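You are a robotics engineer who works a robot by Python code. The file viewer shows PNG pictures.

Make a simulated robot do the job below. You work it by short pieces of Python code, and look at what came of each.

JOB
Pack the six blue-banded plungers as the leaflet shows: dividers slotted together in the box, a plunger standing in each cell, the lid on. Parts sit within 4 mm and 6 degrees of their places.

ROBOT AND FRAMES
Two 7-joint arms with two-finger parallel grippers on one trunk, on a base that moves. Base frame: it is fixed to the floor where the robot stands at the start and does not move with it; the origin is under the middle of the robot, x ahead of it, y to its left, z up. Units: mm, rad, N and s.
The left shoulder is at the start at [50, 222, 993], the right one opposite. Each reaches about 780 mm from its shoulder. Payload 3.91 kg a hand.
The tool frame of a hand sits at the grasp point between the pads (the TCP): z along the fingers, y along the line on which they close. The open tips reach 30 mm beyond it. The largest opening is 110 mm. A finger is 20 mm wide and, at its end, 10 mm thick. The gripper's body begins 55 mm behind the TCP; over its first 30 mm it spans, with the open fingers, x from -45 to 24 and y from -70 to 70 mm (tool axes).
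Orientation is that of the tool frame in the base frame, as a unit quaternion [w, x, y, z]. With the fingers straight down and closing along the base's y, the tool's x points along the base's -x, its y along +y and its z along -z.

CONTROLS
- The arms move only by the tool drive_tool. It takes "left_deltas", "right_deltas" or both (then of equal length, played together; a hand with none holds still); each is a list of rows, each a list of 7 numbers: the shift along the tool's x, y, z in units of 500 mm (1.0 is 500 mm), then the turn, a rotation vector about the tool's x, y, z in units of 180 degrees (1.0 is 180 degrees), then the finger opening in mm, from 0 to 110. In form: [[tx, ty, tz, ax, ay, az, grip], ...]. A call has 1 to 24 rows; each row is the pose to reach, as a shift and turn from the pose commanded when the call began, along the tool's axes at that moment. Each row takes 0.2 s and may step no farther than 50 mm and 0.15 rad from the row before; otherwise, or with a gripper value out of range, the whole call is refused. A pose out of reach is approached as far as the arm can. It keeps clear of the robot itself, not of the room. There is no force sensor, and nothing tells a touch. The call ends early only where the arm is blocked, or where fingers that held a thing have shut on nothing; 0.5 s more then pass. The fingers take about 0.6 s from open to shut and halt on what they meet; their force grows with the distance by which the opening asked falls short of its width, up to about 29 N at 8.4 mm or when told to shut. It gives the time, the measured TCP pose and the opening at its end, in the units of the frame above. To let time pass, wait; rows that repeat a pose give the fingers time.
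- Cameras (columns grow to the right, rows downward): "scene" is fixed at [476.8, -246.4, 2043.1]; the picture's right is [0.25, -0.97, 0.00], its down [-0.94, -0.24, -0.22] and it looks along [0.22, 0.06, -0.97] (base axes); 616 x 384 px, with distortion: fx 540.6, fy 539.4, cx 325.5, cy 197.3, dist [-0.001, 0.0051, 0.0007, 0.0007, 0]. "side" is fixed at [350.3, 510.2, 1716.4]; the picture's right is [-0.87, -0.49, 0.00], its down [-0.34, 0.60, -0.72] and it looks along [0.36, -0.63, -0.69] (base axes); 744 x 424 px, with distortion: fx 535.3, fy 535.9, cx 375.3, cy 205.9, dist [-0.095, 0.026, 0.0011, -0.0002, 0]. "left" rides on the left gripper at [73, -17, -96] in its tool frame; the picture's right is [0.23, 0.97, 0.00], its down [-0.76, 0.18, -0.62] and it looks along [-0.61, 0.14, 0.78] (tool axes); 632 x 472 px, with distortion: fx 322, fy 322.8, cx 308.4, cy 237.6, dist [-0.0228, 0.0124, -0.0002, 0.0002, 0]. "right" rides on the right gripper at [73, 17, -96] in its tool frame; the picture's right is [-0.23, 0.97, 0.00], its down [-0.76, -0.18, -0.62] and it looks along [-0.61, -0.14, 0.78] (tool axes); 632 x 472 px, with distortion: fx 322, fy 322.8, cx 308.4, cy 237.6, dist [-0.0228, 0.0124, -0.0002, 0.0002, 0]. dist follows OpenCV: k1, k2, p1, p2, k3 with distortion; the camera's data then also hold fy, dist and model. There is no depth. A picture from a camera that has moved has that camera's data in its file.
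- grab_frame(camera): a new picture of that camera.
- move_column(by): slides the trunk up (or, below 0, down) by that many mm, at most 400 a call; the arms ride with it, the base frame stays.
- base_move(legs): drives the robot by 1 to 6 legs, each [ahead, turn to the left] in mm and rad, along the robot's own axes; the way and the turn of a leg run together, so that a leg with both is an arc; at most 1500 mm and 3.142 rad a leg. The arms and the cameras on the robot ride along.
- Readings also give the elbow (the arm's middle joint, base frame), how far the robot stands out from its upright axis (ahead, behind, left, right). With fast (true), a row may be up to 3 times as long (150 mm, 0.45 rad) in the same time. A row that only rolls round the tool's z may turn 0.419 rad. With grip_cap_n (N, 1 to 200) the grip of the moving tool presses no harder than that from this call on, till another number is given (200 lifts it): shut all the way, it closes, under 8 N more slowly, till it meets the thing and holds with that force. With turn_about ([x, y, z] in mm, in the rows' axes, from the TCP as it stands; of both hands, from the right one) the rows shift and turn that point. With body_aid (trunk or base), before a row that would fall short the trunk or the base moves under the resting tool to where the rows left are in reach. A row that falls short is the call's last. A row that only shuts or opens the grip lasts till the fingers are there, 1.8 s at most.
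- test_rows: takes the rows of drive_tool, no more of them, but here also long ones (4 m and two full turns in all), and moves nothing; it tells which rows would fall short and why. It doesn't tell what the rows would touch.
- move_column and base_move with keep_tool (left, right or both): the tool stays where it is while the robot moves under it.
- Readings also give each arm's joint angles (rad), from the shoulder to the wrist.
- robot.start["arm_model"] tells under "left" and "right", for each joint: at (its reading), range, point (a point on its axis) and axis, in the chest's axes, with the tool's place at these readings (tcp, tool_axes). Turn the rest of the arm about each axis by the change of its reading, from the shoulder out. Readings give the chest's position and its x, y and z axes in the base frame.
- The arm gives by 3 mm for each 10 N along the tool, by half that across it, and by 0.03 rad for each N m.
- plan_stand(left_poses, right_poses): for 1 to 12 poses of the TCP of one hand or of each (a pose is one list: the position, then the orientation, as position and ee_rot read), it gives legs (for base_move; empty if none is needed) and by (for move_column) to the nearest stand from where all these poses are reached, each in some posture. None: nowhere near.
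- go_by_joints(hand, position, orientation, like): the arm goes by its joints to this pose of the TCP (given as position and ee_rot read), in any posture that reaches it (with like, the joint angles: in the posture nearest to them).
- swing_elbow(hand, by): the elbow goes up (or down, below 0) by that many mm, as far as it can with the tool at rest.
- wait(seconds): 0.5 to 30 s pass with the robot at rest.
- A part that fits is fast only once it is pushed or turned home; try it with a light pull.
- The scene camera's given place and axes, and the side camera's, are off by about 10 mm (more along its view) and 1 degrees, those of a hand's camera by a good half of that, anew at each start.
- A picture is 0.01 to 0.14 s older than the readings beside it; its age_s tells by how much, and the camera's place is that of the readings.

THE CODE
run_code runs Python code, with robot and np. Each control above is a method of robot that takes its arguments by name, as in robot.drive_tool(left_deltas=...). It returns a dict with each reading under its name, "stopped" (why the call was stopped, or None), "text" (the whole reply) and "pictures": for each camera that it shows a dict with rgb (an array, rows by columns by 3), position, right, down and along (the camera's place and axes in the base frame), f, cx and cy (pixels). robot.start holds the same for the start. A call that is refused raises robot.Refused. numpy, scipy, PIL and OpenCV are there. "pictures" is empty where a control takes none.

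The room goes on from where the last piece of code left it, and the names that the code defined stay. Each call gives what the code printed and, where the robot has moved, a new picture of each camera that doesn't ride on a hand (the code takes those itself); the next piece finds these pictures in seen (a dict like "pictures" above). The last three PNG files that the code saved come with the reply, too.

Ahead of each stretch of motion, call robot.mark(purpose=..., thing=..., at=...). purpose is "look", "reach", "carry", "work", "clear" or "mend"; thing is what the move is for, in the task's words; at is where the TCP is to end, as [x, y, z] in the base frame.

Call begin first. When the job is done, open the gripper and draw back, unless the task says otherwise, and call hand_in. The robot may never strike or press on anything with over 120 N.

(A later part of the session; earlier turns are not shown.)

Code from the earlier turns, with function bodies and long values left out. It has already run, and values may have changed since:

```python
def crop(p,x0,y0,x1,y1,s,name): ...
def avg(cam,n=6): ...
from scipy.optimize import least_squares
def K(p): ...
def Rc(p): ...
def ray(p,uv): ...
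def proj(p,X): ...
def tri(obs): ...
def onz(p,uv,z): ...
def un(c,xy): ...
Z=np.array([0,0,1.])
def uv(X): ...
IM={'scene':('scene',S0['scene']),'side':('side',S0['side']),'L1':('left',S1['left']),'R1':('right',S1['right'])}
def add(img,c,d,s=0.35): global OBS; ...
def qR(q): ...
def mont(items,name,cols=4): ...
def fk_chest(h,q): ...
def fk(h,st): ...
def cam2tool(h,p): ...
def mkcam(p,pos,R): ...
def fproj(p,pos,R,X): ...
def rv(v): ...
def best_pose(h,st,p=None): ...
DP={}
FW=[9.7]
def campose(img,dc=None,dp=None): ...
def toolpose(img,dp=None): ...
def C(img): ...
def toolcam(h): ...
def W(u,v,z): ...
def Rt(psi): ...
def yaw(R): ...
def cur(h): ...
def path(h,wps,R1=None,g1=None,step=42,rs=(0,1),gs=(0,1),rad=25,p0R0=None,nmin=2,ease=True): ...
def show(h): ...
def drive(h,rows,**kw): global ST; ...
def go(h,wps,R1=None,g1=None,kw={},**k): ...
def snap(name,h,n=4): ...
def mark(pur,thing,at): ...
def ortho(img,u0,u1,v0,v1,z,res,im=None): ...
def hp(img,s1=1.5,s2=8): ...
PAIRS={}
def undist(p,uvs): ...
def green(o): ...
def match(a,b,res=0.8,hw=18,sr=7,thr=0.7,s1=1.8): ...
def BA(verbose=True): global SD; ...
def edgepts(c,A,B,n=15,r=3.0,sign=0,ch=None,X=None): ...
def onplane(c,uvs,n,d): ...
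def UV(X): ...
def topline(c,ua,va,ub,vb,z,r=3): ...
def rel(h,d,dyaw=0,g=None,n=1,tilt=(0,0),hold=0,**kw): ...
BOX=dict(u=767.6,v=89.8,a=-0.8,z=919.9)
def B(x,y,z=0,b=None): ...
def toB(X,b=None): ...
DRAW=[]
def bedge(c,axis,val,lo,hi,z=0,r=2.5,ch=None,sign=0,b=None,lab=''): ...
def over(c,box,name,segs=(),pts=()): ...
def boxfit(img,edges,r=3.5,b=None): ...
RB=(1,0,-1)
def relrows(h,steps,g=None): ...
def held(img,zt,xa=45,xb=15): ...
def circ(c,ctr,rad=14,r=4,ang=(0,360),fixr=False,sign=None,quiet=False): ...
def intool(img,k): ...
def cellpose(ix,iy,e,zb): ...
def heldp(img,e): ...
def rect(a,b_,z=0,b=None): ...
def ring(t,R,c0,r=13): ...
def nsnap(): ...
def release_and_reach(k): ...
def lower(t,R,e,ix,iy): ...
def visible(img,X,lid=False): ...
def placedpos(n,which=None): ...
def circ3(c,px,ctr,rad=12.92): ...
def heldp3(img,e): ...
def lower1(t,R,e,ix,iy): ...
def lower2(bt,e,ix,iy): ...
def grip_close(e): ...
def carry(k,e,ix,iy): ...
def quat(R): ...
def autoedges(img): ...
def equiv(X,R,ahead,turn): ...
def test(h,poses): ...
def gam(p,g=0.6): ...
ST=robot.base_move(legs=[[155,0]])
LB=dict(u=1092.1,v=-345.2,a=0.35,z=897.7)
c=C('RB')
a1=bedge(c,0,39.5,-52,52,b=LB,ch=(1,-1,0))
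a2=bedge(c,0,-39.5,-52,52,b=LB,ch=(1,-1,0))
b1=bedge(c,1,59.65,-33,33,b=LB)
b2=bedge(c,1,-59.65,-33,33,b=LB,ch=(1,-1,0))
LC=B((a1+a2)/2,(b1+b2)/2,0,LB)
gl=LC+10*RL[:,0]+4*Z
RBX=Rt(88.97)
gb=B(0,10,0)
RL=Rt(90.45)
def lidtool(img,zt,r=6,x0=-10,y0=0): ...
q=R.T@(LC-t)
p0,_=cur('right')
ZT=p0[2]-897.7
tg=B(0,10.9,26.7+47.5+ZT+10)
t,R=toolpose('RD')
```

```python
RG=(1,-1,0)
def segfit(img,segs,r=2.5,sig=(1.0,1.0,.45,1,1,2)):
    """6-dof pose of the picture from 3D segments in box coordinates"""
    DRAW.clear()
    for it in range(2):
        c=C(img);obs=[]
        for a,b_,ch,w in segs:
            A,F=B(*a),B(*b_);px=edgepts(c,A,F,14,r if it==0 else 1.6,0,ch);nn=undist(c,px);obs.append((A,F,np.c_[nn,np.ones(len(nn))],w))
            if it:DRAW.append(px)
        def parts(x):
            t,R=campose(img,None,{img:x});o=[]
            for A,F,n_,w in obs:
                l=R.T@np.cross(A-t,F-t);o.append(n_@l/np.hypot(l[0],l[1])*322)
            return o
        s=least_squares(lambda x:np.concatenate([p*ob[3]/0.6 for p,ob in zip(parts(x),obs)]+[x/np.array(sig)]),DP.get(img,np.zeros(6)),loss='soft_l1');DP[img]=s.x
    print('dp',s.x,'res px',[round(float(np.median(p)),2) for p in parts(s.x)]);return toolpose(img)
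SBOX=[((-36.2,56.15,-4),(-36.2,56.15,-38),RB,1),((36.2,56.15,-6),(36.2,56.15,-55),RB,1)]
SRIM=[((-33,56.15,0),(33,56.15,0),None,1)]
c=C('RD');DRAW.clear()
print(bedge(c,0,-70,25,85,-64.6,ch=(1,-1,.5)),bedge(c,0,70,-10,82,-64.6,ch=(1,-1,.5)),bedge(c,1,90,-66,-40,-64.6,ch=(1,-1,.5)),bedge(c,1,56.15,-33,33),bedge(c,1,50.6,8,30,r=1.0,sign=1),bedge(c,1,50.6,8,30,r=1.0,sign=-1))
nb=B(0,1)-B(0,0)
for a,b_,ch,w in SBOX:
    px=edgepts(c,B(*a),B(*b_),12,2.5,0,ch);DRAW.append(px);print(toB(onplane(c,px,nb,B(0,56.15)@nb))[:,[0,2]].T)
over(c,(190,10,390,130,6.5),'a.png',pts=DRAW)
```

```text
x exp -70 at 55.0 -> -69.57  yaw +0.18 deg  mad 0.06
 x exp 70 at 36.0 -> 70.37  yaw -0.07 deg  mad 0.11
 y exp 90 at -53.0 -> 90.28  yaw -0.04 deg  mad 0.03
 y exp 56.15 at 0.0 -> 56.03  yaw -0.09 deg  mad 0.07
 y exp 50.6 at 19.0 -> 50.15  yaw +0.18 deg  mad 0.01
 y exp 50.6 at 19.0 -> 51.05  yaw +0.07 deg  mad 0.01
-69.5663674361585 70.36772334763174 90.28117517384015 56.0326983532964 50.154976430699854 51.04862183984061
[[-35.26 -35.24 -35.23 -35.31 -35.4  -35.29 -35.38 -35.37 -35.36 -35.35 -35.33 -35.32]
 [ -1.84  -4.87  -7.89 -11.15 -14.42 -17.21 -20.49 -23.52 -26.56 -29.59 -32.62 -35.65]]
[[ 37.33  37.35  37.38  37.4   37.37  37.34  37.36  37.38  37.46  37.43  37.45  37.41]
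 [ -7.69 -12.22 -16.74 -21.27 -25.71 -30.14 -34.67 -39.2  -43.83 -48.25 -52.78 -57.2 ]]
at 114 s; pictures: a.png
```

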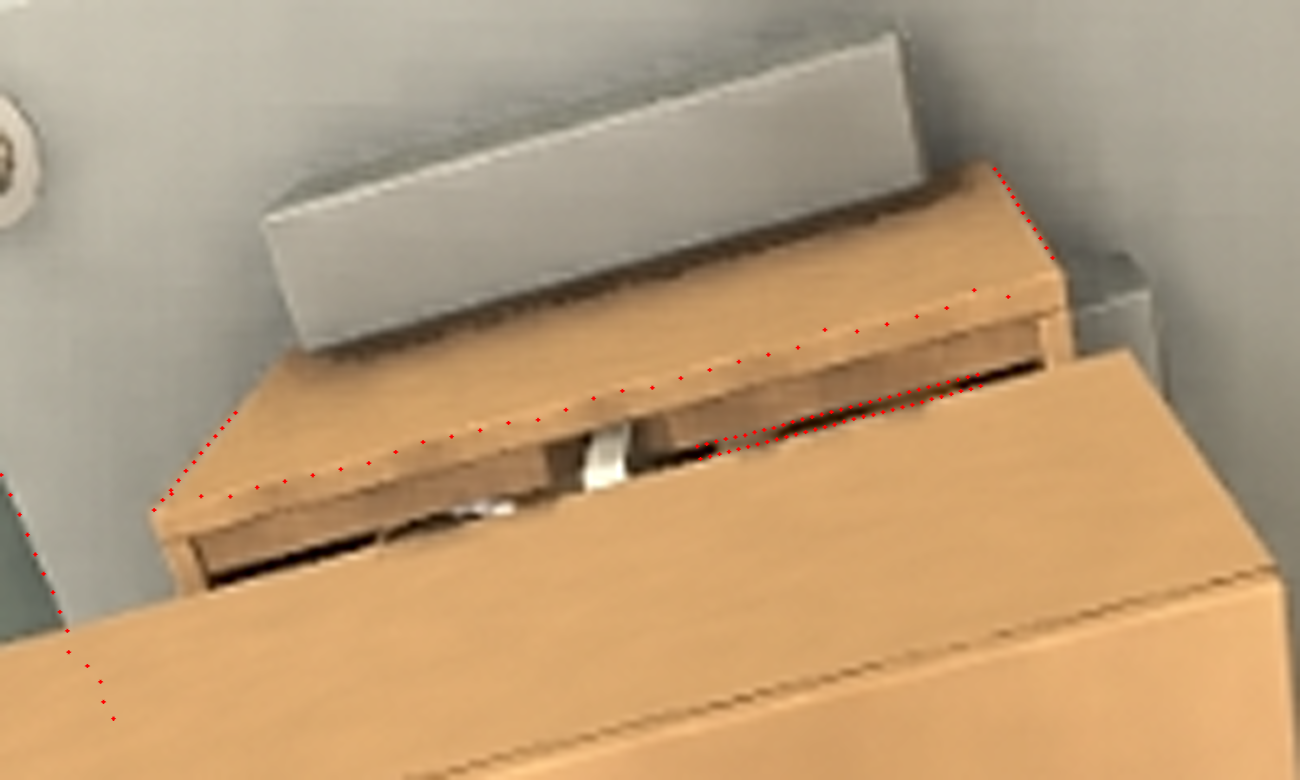

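```python
PC=(1,-1,.5)
SEG=[((-36.35,56.15,-8),(-36.35,56.15,-38),RB,1),((36.35,56.15,-10),(36.35,56.15,-55),RB,1),((-70.6,40,-64.6),(-70.6,86,-64.6),PC,.7),((69.35,5,-64.6),(69.35,80,-64.6),PC,.7),((-67,89.88,-64.6),(-42,89.88,-64.6),PC,1)]
t,R=segfit('RD',SEG)
c=C('RD');yb=bedge(c,1,69,-22,22,-50,r=3,sign=-1)
SEG.append(((-22,yb,-50),(22,yb,-50),None,1))
def lidoff(t,R):
    ctr=toB(t+R@[-10.65,-0.05,51.1])[0];dy=yaw(R)+0.24-90-BOX['a']
    print('lid bottom centre',ctr,'yaw %.2f'%dy,'tilt',uv(R[:,2])[:2]*1000);return ctr,dy
t,R=segfit('RD',SEG);ctr,dy=lidoff(t,R)
d=uv(B(0,0,3.5)-B(*ctr));assert np.hypot(*d[:2])<5
drive('right',relrows('right',[((d[0],d[1]+0.4,d[2]*k),-dy,(2.5,1.5)) for k in(.1,.3,.6,.85,1)]))
p=snap('RE','right');t,R=segfit('RE',SEG,3);ctr,dy=lidoff(t,R)
over(C('RE'),(130,0,430,200,4.3),'a.png',pts=DRAW)
```

```text
dp [-0.95  0.29 -0.14 -1.06  0.    3.58] res px [0.21, -0.02, -0.1, -0.14, -0.19]
 y exp 69 at 0.0 -> 68.19  yaw +0.21 deg  mad 0.04
dp [-1.17  0.09  0.5  -2.34  0.39 -3.63] res px [0.7, -0.33, -0.06, 0.07, -0.04, -1.0]
lid bottom centre [-3.19 -1.99 37.34] yaw 0.18 tilt [ 1.43 -6.83]
right uvz [770.21 101.05 973.1 ] yaw 89.14 tilt(mrad u,v) [-3.14  3.06] w 77.9 q [2.159, 0.014, -1.88, 1.977, -1.091, 1.107, 0.202] elb [ 802. -160. 1282.] chest [497.1, -76.8, 1123.1] stopped None t 115.2
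dp [-1.41 -0.31  0.53 -0.26  0.23 -5.79] res px [1.02, -0.28, 0.0, 0.09, 0.05, -0.5]
lid bottom centre [0.79 0.13 2.95] yaw 0.04 tilt [-3.18  2.78]
at 115 s; pictures: scene, side, a.png
```

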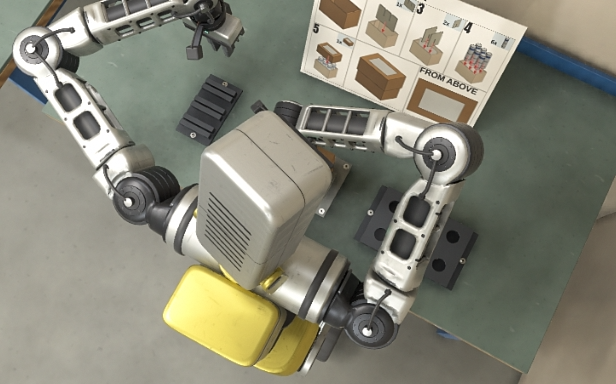

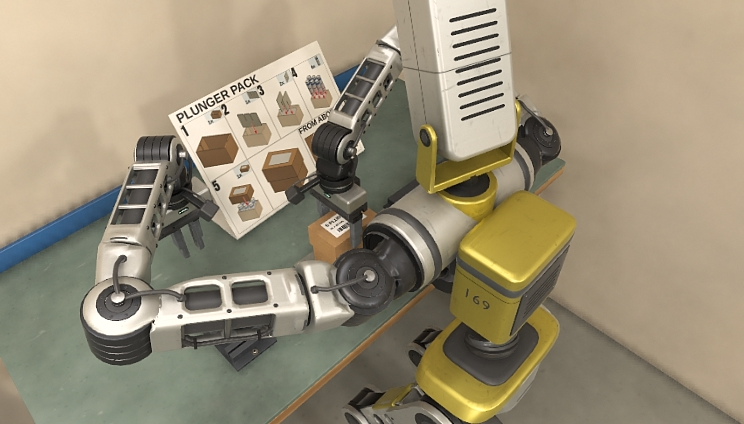

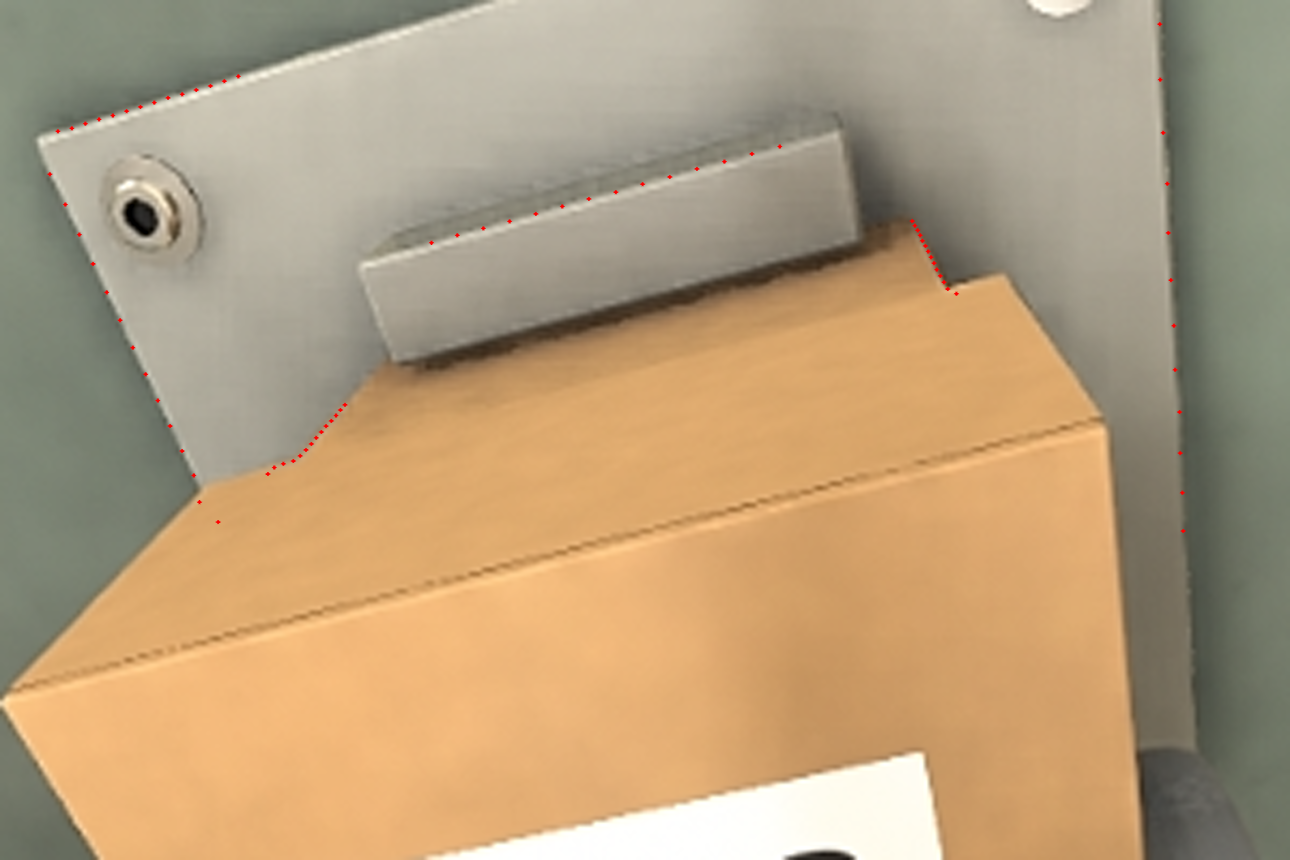

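```python
def direct(img,zl=-20):
    DP[img]=np.zeros(6);c=C(img);DRAW.clear();print('--',img)
    bedge(c,0,-69.6,56,86,-64.6,ch=PC,r=3);bedge(c,0,70.4,-20,80,-64.6,ch=PC,r=3);bedge(c,1,90,-66,-35,-64.6,ch=PC,r=3);bedge(c,1,68.5,-22,22,-50,r=3,sign=-1)
    xs=[]
    for a,b_ in[((-35.4,56.5,zl),(-35.4,56.5,-40)),((37.3,56.5,zl),(37.3,56.5,-55))]:
        px=edgepts(c,B(*a),B(*b_),12,3,0,RB);DRAW.append(px);xs.append(np.median(toB(onplane(c,px,nb,B(0,56.5)@nb))[:,0]))
    print('box x',xs,np.mean(xs));lidoff(*toolpose(img))
direct('RD');direct('RE')
for n in('RD','RE'):
    match(n,'scene')
    na,nb_=PAIRS.pop((n,'scene'));Y=[]
    for i,n_ in((n,na),('scene',nb_)):
        t,R=campose(i);d=n_@R.T;Y.append(toB(t+d*((FW[2]-t[2])/d[:,2:]))[:,:2])
    s=least_squares(lambda x:(Y[0]+x[:2]+x[2]/1000*Y[0][:,::-1]*[-1,1]+x[3]/1000*(Y[0]-[23,89])-Y[1]).ravel(),np.zeros(4),loss='soft_l1',f_scale=.3);print(n,'texture corr',s.x)
o=lidtool('RE',3.6,3,-10.6,0)
```

```text
-- RD
 x exp -69.6 at 71.0 -> -69.60  yaw +0.04 deg  mad 0.01
 x exp 70.4 at 30.0 -> 70.35  yaw +0.03 deg  mad 0.09
 y exp 90 at -50.5 -> 90.28  yaw -0.07 deg  mad 0.02
 y exp 68.5 at 0.0 -> 68.27  yaw -0.00 deg  mad 0.02
box x [np.float64(-34.75041247856309), np.float64(37.241780580284725)] 1.2456840508608167
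lid bottom centre [-2.01 -1.65 36.82] yaw 0.38 tilt [ 1.26 -4.46]
-- RE
 x exp -69.6 at 71.0 -> -69.37  yaw -0.05 deg  mad 0.03
 x exp 70.4 at 30.0 -> 70.48  yaw +0.13 deg  mad 0.10
 y exp 90 at -50.5 -> 90.24  yaw +0.13 deg  mad 0.02
 y exp 68.5 at 0.0 -> 68.22  yaw -0.01 deg  mad 0.04
box x [np.float64(-34.49480627764863), np.float64(37.406189887625565)] 1.4556918049884686
lid bottom centre [2.14 0.81 2.42] yaw 0.38 tilt [-3.03  3.07]
RD scene 42 mean diff [-0.93 -0.3   0.  ] sd [0.33 0.34 0.  ]
RD texture corr [-0.6  -0.54 -0.4  -2.16]
RE scene 35 mean diff [-0.92 -0.4   0.  ] sd [0.29 0.26 0.  ]
RE texture corr [-0.83 -0.31 -0.91 -0.13]
lab+y      centre 0.13 rot -0.23 mad 0.04
lab-y      centre 0.18 rot -0.26 mad 0.01
lab+x      centre -10.36 rot -0.14 mad 0.03
+y         centre -0.05 rot -0.37 mad 0.03
-y         centre -0.31 rot -0.25 mad 0.02
+x         centre -10.59 rot -0.34 mad 0.03
+x bottom  centre -10.51 rot -0.17 mad 0.15
at 115 s; pictures: none, as the robot has not moved
```

```python
drive('right',relrows('right',[((-0.85,-0.35,-1.3),-0.35,(-1,0))]))
p=snap('RF','right');direct('RF',-22)
```

```text
right uvz [769.33 100.2  971.81] yaw 88.67 tilt(mrad u,v) [-2.38  4.29] w 77.5 q [2.159, 0.012, -1.881, 1.983, -1.093, 1.1, 0.215] elb [ 801. -161. 1282.] chest [497.0, -76.8, 1123.1] stopped None t 115.7
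-- RF
 x exp -69.6 at 71.0 -> -69.40  yaw +0.03 deg  mad 0.05
 x exp 70.4 at 30.0 -> 70.48  yaw +0.27 deg  mad 0.09
 y exp 90 at -50.5 -> 89.97  yaw +0.11 deg  mad 0.02
 y exp 68.5 at 0.0 -> 67.99  yaw -0.01 deg  mad 0.03
box x [np.float64(-34.05081459691971), np.float64(37.25209422073509)] 1.6006398119076906
lid bottom centre [1.04 0.16 1.04] yaw -0.11 tilt [-2.6   4.07]
at 116 s; pictures: scene, side
```

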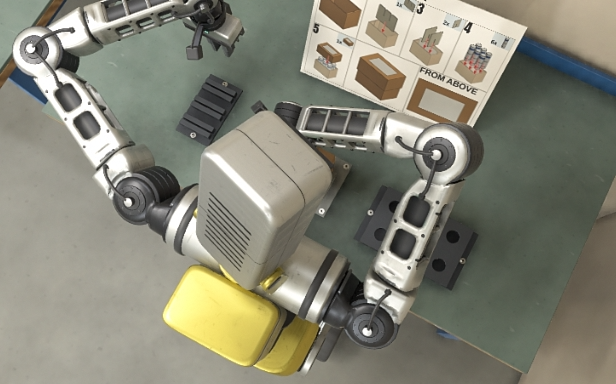

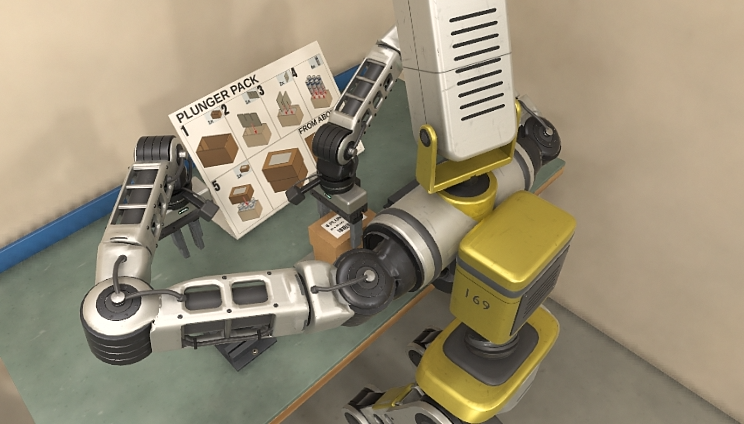

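```python
mark('work','lid',B(0,10.6,33))
drive('right',relrows('right',[((0,0,-z),0.05) for z in(2,4.5,7,9)]))
p=snap('RG','right');direct('RG',-32);o=lidtool('RG',3.6,3,-10.6,0)
over(C('RG'),(60,0,560,380,2.4),'a.png')
```

```text
right uvz [769.39 100.51 962.69] yaw 88.61 tilt(mrad u,v) [-2.19  3.55] w 77.5 q [2.145, 0.002, -1.901, 1.984, -1.114, 1.082, 0.225] elb [ 802. -161. 1279.] chest [497.1, -76.8, 1123.1] stopped None t 116.8
-- RG
 x exp -69.6 at 71.0 -> -70.10  yaw +0.06 deg  mad 0.04
 x exp 70.4 at 30.0 -> 69.73  yaw +0.17 deg  mad 0.06
 y exp 90 at -50.5 -> 89.98  yaw -0.05 deg  mad 0.03
 y exp 68.5 at 0.0 -> 68.00  yaw +0.03 deg  mad 0.03
box x [np.float64(-34.83570196554827), np.float64(36.50160638710491)] 0.8329522107783198
lid bottom centre [ 0.66  0.1  -8.25] yaw -0.13 tilt [-2.22  2.89]
lab+y      centre 0.13 rot -0.24 mad 0.03
lab-y      centre 0.18 rot -0.23 mad 0.02
lab+x      centre -10.37 rot -0.15 mad 0.01
+y         centre -0.06 rot -0.32 mad 0.02
-y         centre -0.32 rot -0.22 mad 0.01
+x         centre -10.60 rot -0.34 mad 0.03
+x bottom  centre -10.83 rot -0.44 mad 0.43
at 117 s; pictures: scene, side, a.png
```

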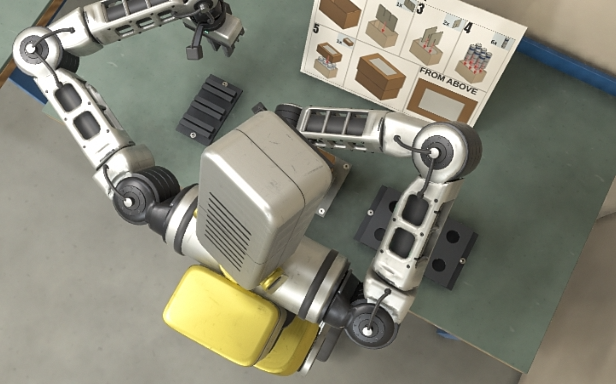

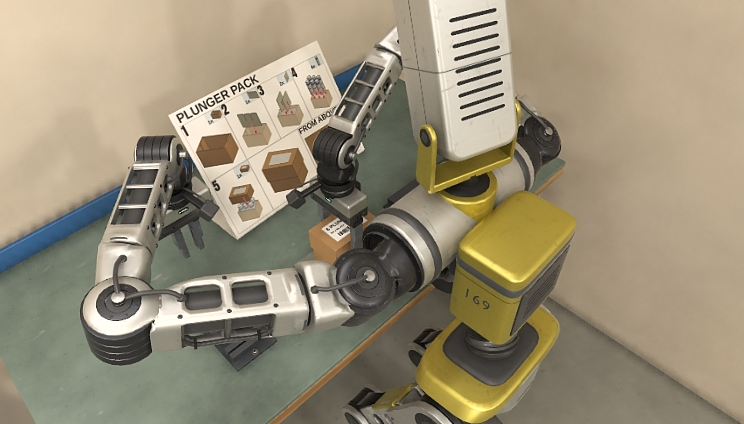

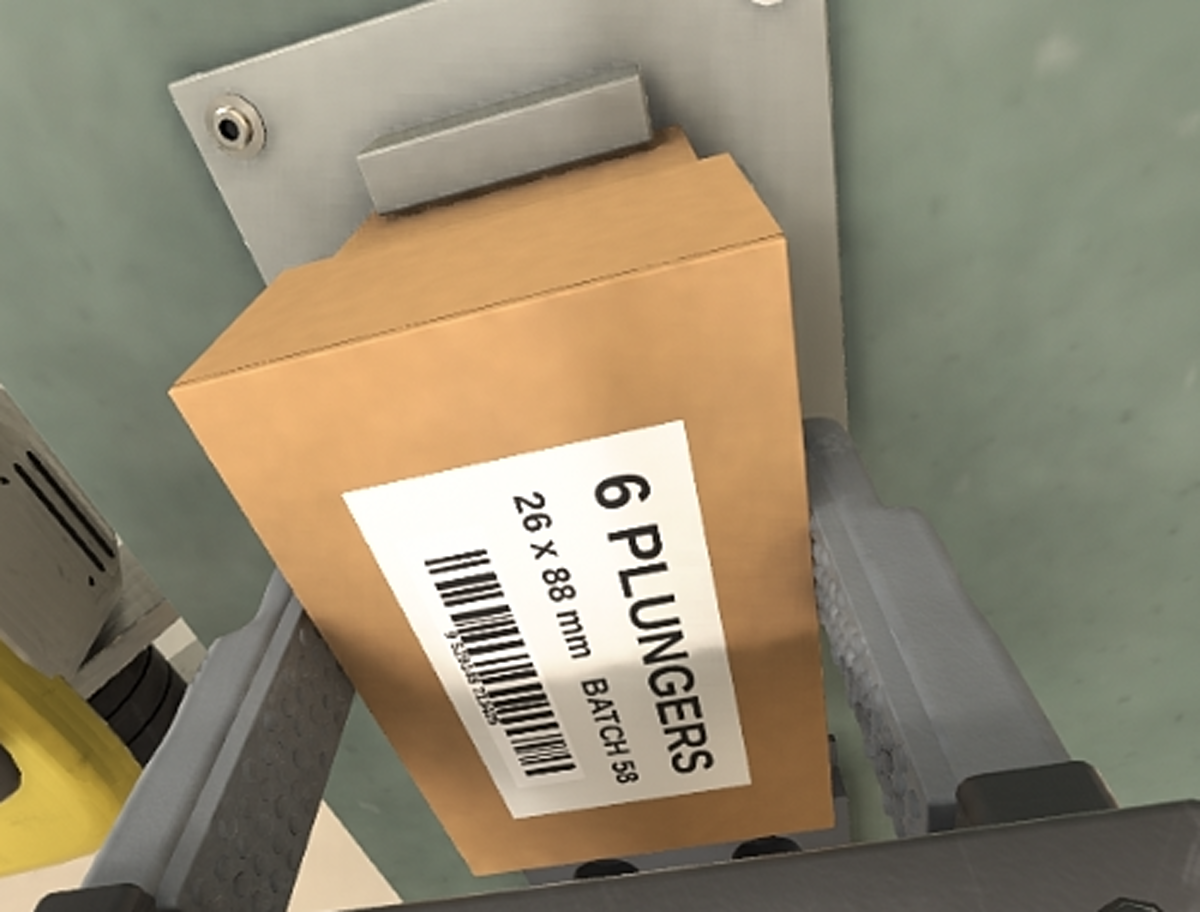

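```python
drive('right',relrows('right',[((0,0,-z),) for z in(4,8,11,13,14)]))
p=snap('RH','right');direct('RH',-38);o=lidtool('RH',3.6,3,-10.6,0)
over(C('RH'),(60,0,560,380,2.4),'a.png')
```

```text
right uvz [768.13 100.95 952.09] yaw 88.63 tilt(mrad u,v) [-1.37 -0.37] w 77.5 q [2.129, -0.016, -1.922, 1.984, -1.138, 1.061, 0.241] elb [ 804. -153. 1272.] chest [495.1, -78.0, 1123.5] stopped None t 118.0
-- RH
 x exp -69.6 at 71.0 -> -70.05  yaw +0.00 deg  mad 0.03
 x exp 70.4 at 30.0 -> 69.83  yaw +0.08 deg  mad 0.06
 y exp 90 at -50.5 -> 89.59  yaw +0.05 deg  mad 0.02
 y exp 68.5 at 0.0 -> 67.52  yaw -0.00 deg  mad 0.02
box x [np.float64(-34.18316587569416), np.float64(36.458075645159965)] 1.1374548847329038
lid bottom centre [ -0.28   0.26 -19.  ] yaw -0.08 tilt [-1.71 -0.45]
lab+y      centre 0.13 rot -0.24 mad 0.03
lab-y      centre 0.18 rot -0.23 mad 0.02
lab+x      centre -10.37 rot -0.15 mad 0.02
+y         centre -0.06 rot -0.28 mad 0.02
-y         centre -0.32 rot -0.18 mad 0.02
+x         centre -10.62 rot -0.31 mad 0.04
+x bottom  centre -9.94 rot -0.68 mad 0.11
at 118 s; pictures: scene, side, a.png
```

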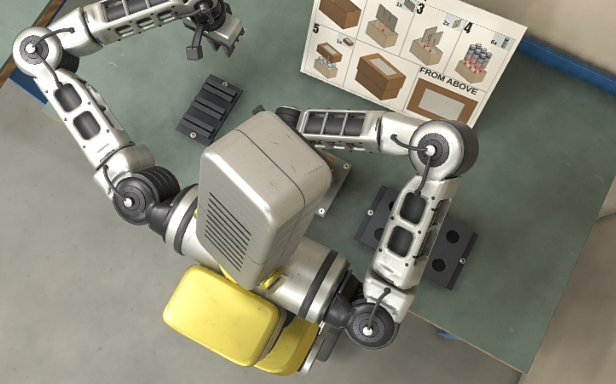

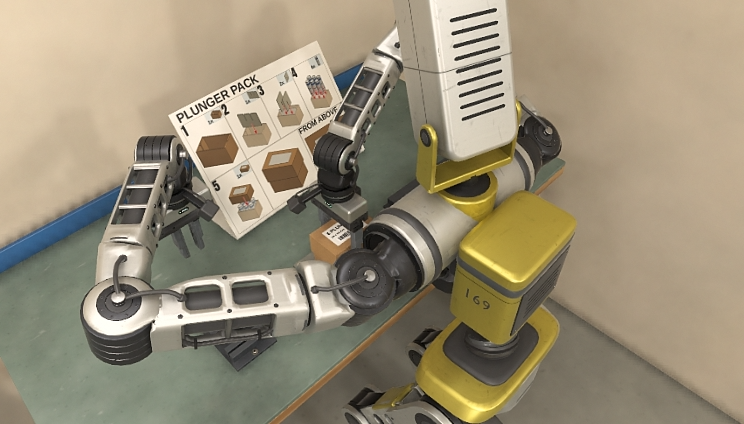

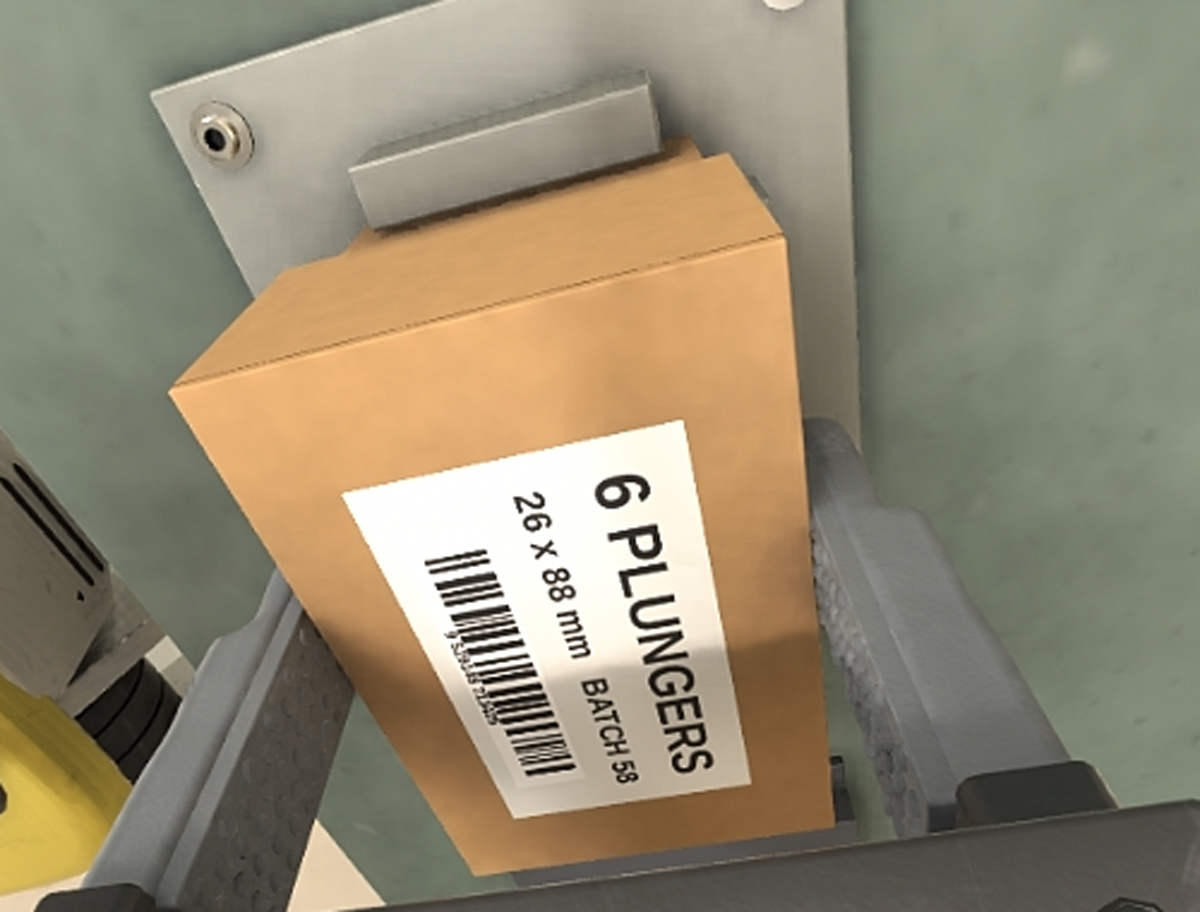

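```python
p0,_=cur('right');tg=p0+125*Z
mark('clear','lid',tg)
drive('right',relrows('right',[((0,0,2),)],104))
go('right',[tg],None,step=40)
p=snap('RI','right');c=C('RI');DRAW.clear()
for s in(1,-1): bedge(c,1,s*39.95,-20,20,29.7,r=3);bedge(c,0,s*24,-35,35,29.7,r=3)
bedge(c,0,39.25,-50,50,28.6,ch=RB,r=3);bedge(c,0,-39.25,-50,50,28.6,ch=RB,r=3);bedge(c,1,-59.53,-33,33,28.6,ch=RB,r=3)
crop(c,60,0,560,340,2.4,'a.png');crop(avg('side'),160,100,460,380,4,'b.png')
```

```text
right uvz [768.59  99.72 950.69] yaw 88.67 tilt(mrad u,v) [-2.46 -0.39] w 103.7 q [2.128, -0.014, -1.925, 1.988, -1.141, 1.059, 0.241] elb [ 808. -153. 1275.] chest [495.6, -77.8, 1123.2] stopped None t 118.6
right uvz [ 768.33  101.91 1076.83] yaw 88.73 tilt(mrad u,v) [-2.32 -0.23] w 103.7 q [2.286, 0.087, -1.689, 1.861, -0.885, 1.351, 0.105] elb [ 777. -182. 1319.] chest [495.6, -77.8, 1123.4] stopped None t 120.6
 y exp 39.95 at 0.0 -> 40.53  yaw +0.06 deg  mad 0.04
 x exp 24 at 0.0 -> 23.79  yaw +0.00 deg  mad 0.06
 y exp -39.95 at 0.0 -> -39.58  yaw +0.10 deg  mad 0.06
 x exp -24 at 0.0 -> -24.39  yaw +0.00 deg  mad 0.06
 x exp 39.25 at 0.0 -> 38.92  yaw +0.07 deg  mad 0.04
 x exp -39.25 at 0.0 -> -39.71  yaw -0.00 deg  mad 0.04
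 y exp -59.53 at 0.0 -> -59.37  yaw +0.00 deg  mad 0.04
at 121 s; pictures: scene, side, a.png, b.png
```

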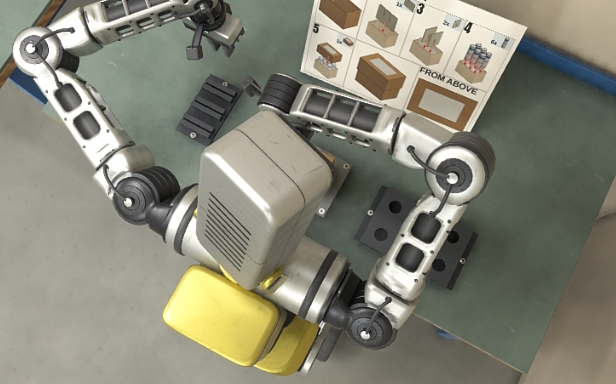

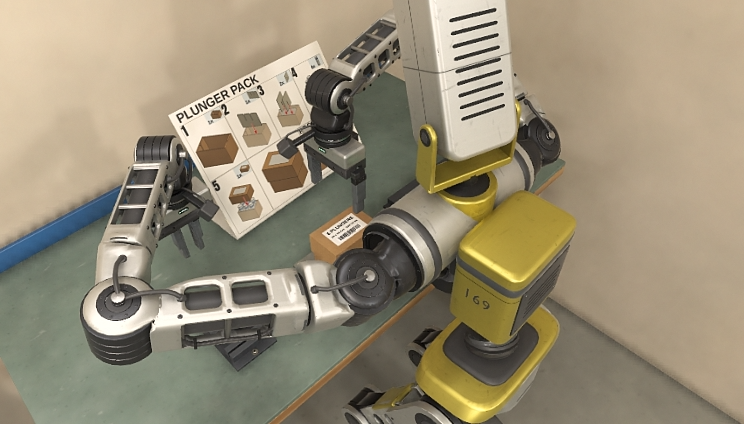

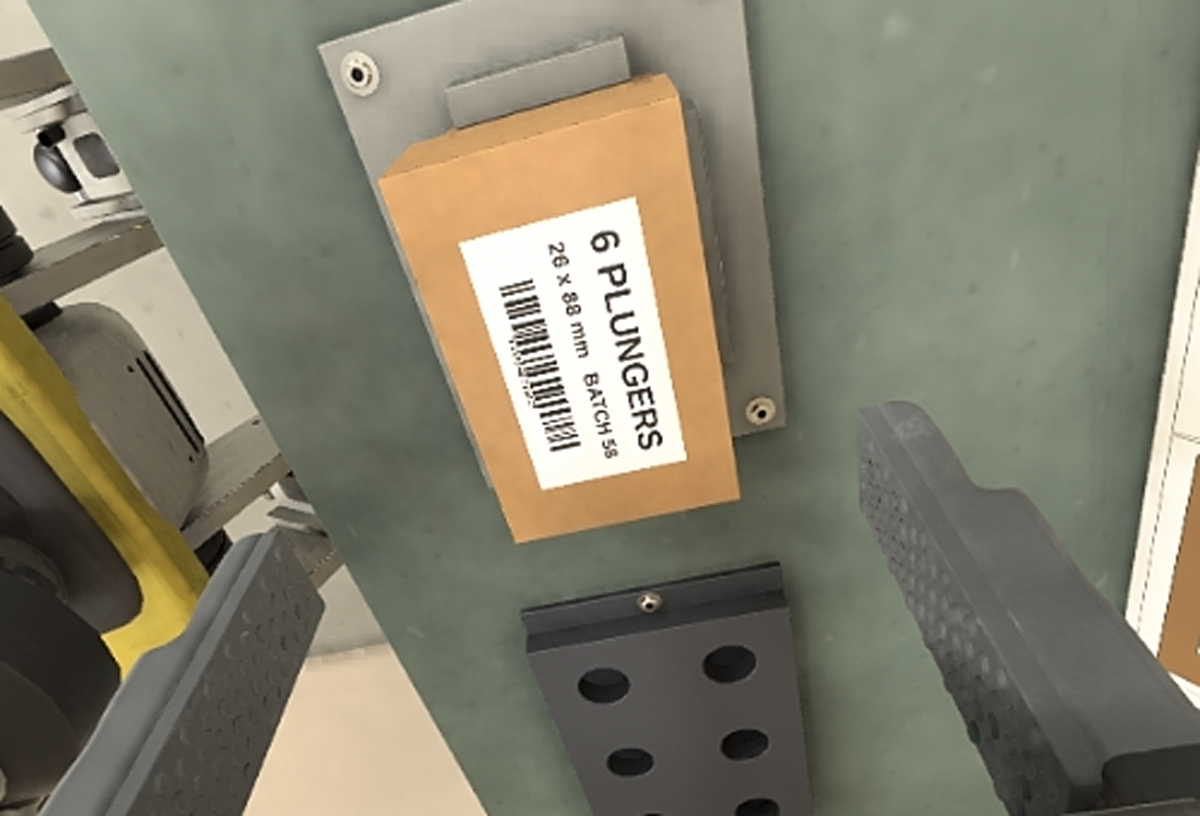

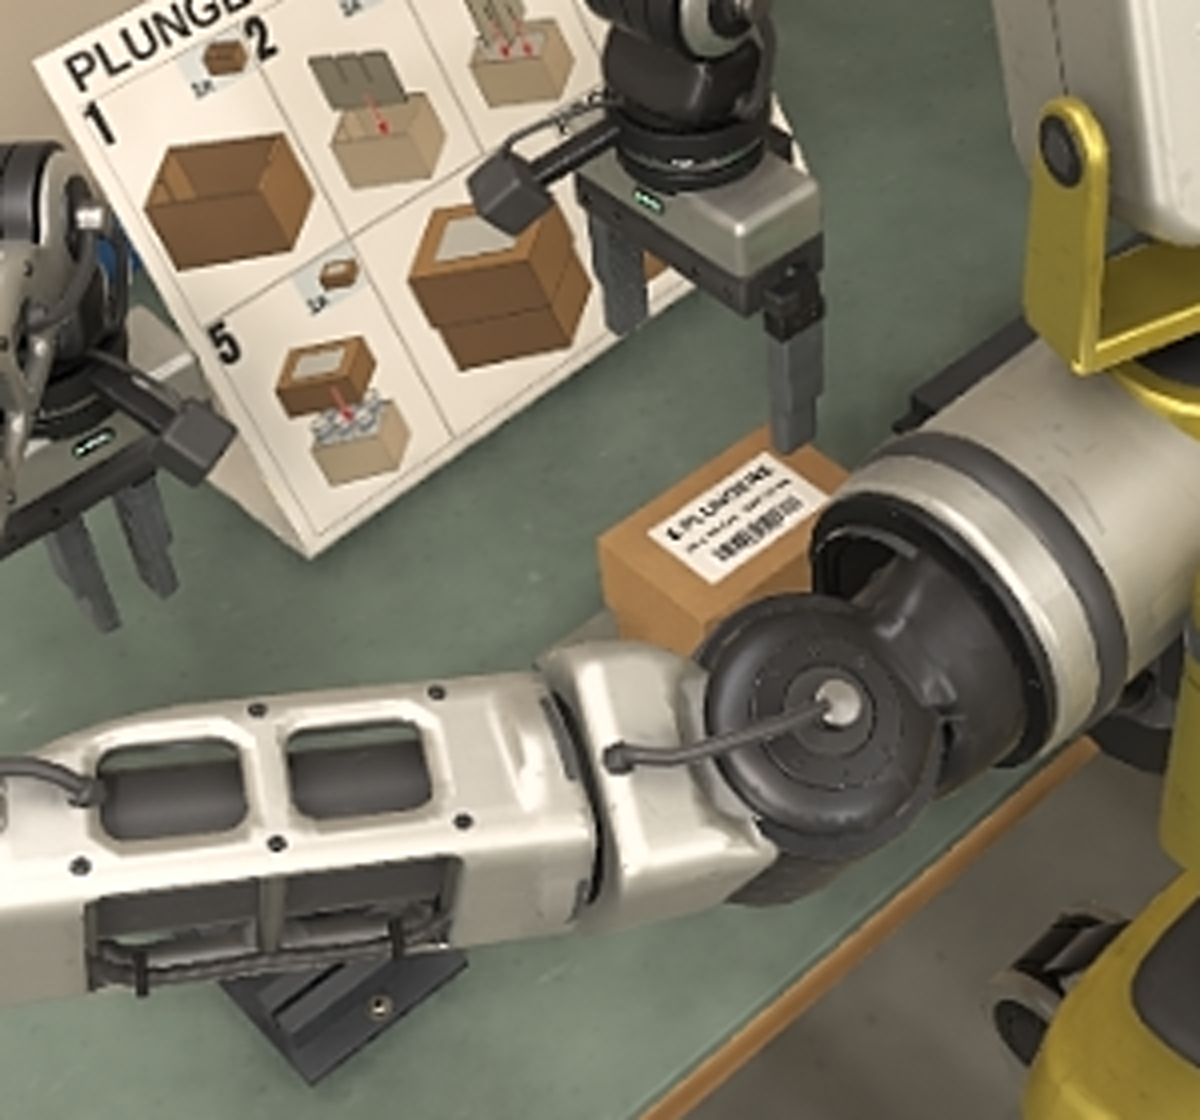

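Request:
hand_in()

```text
Handed in.
```

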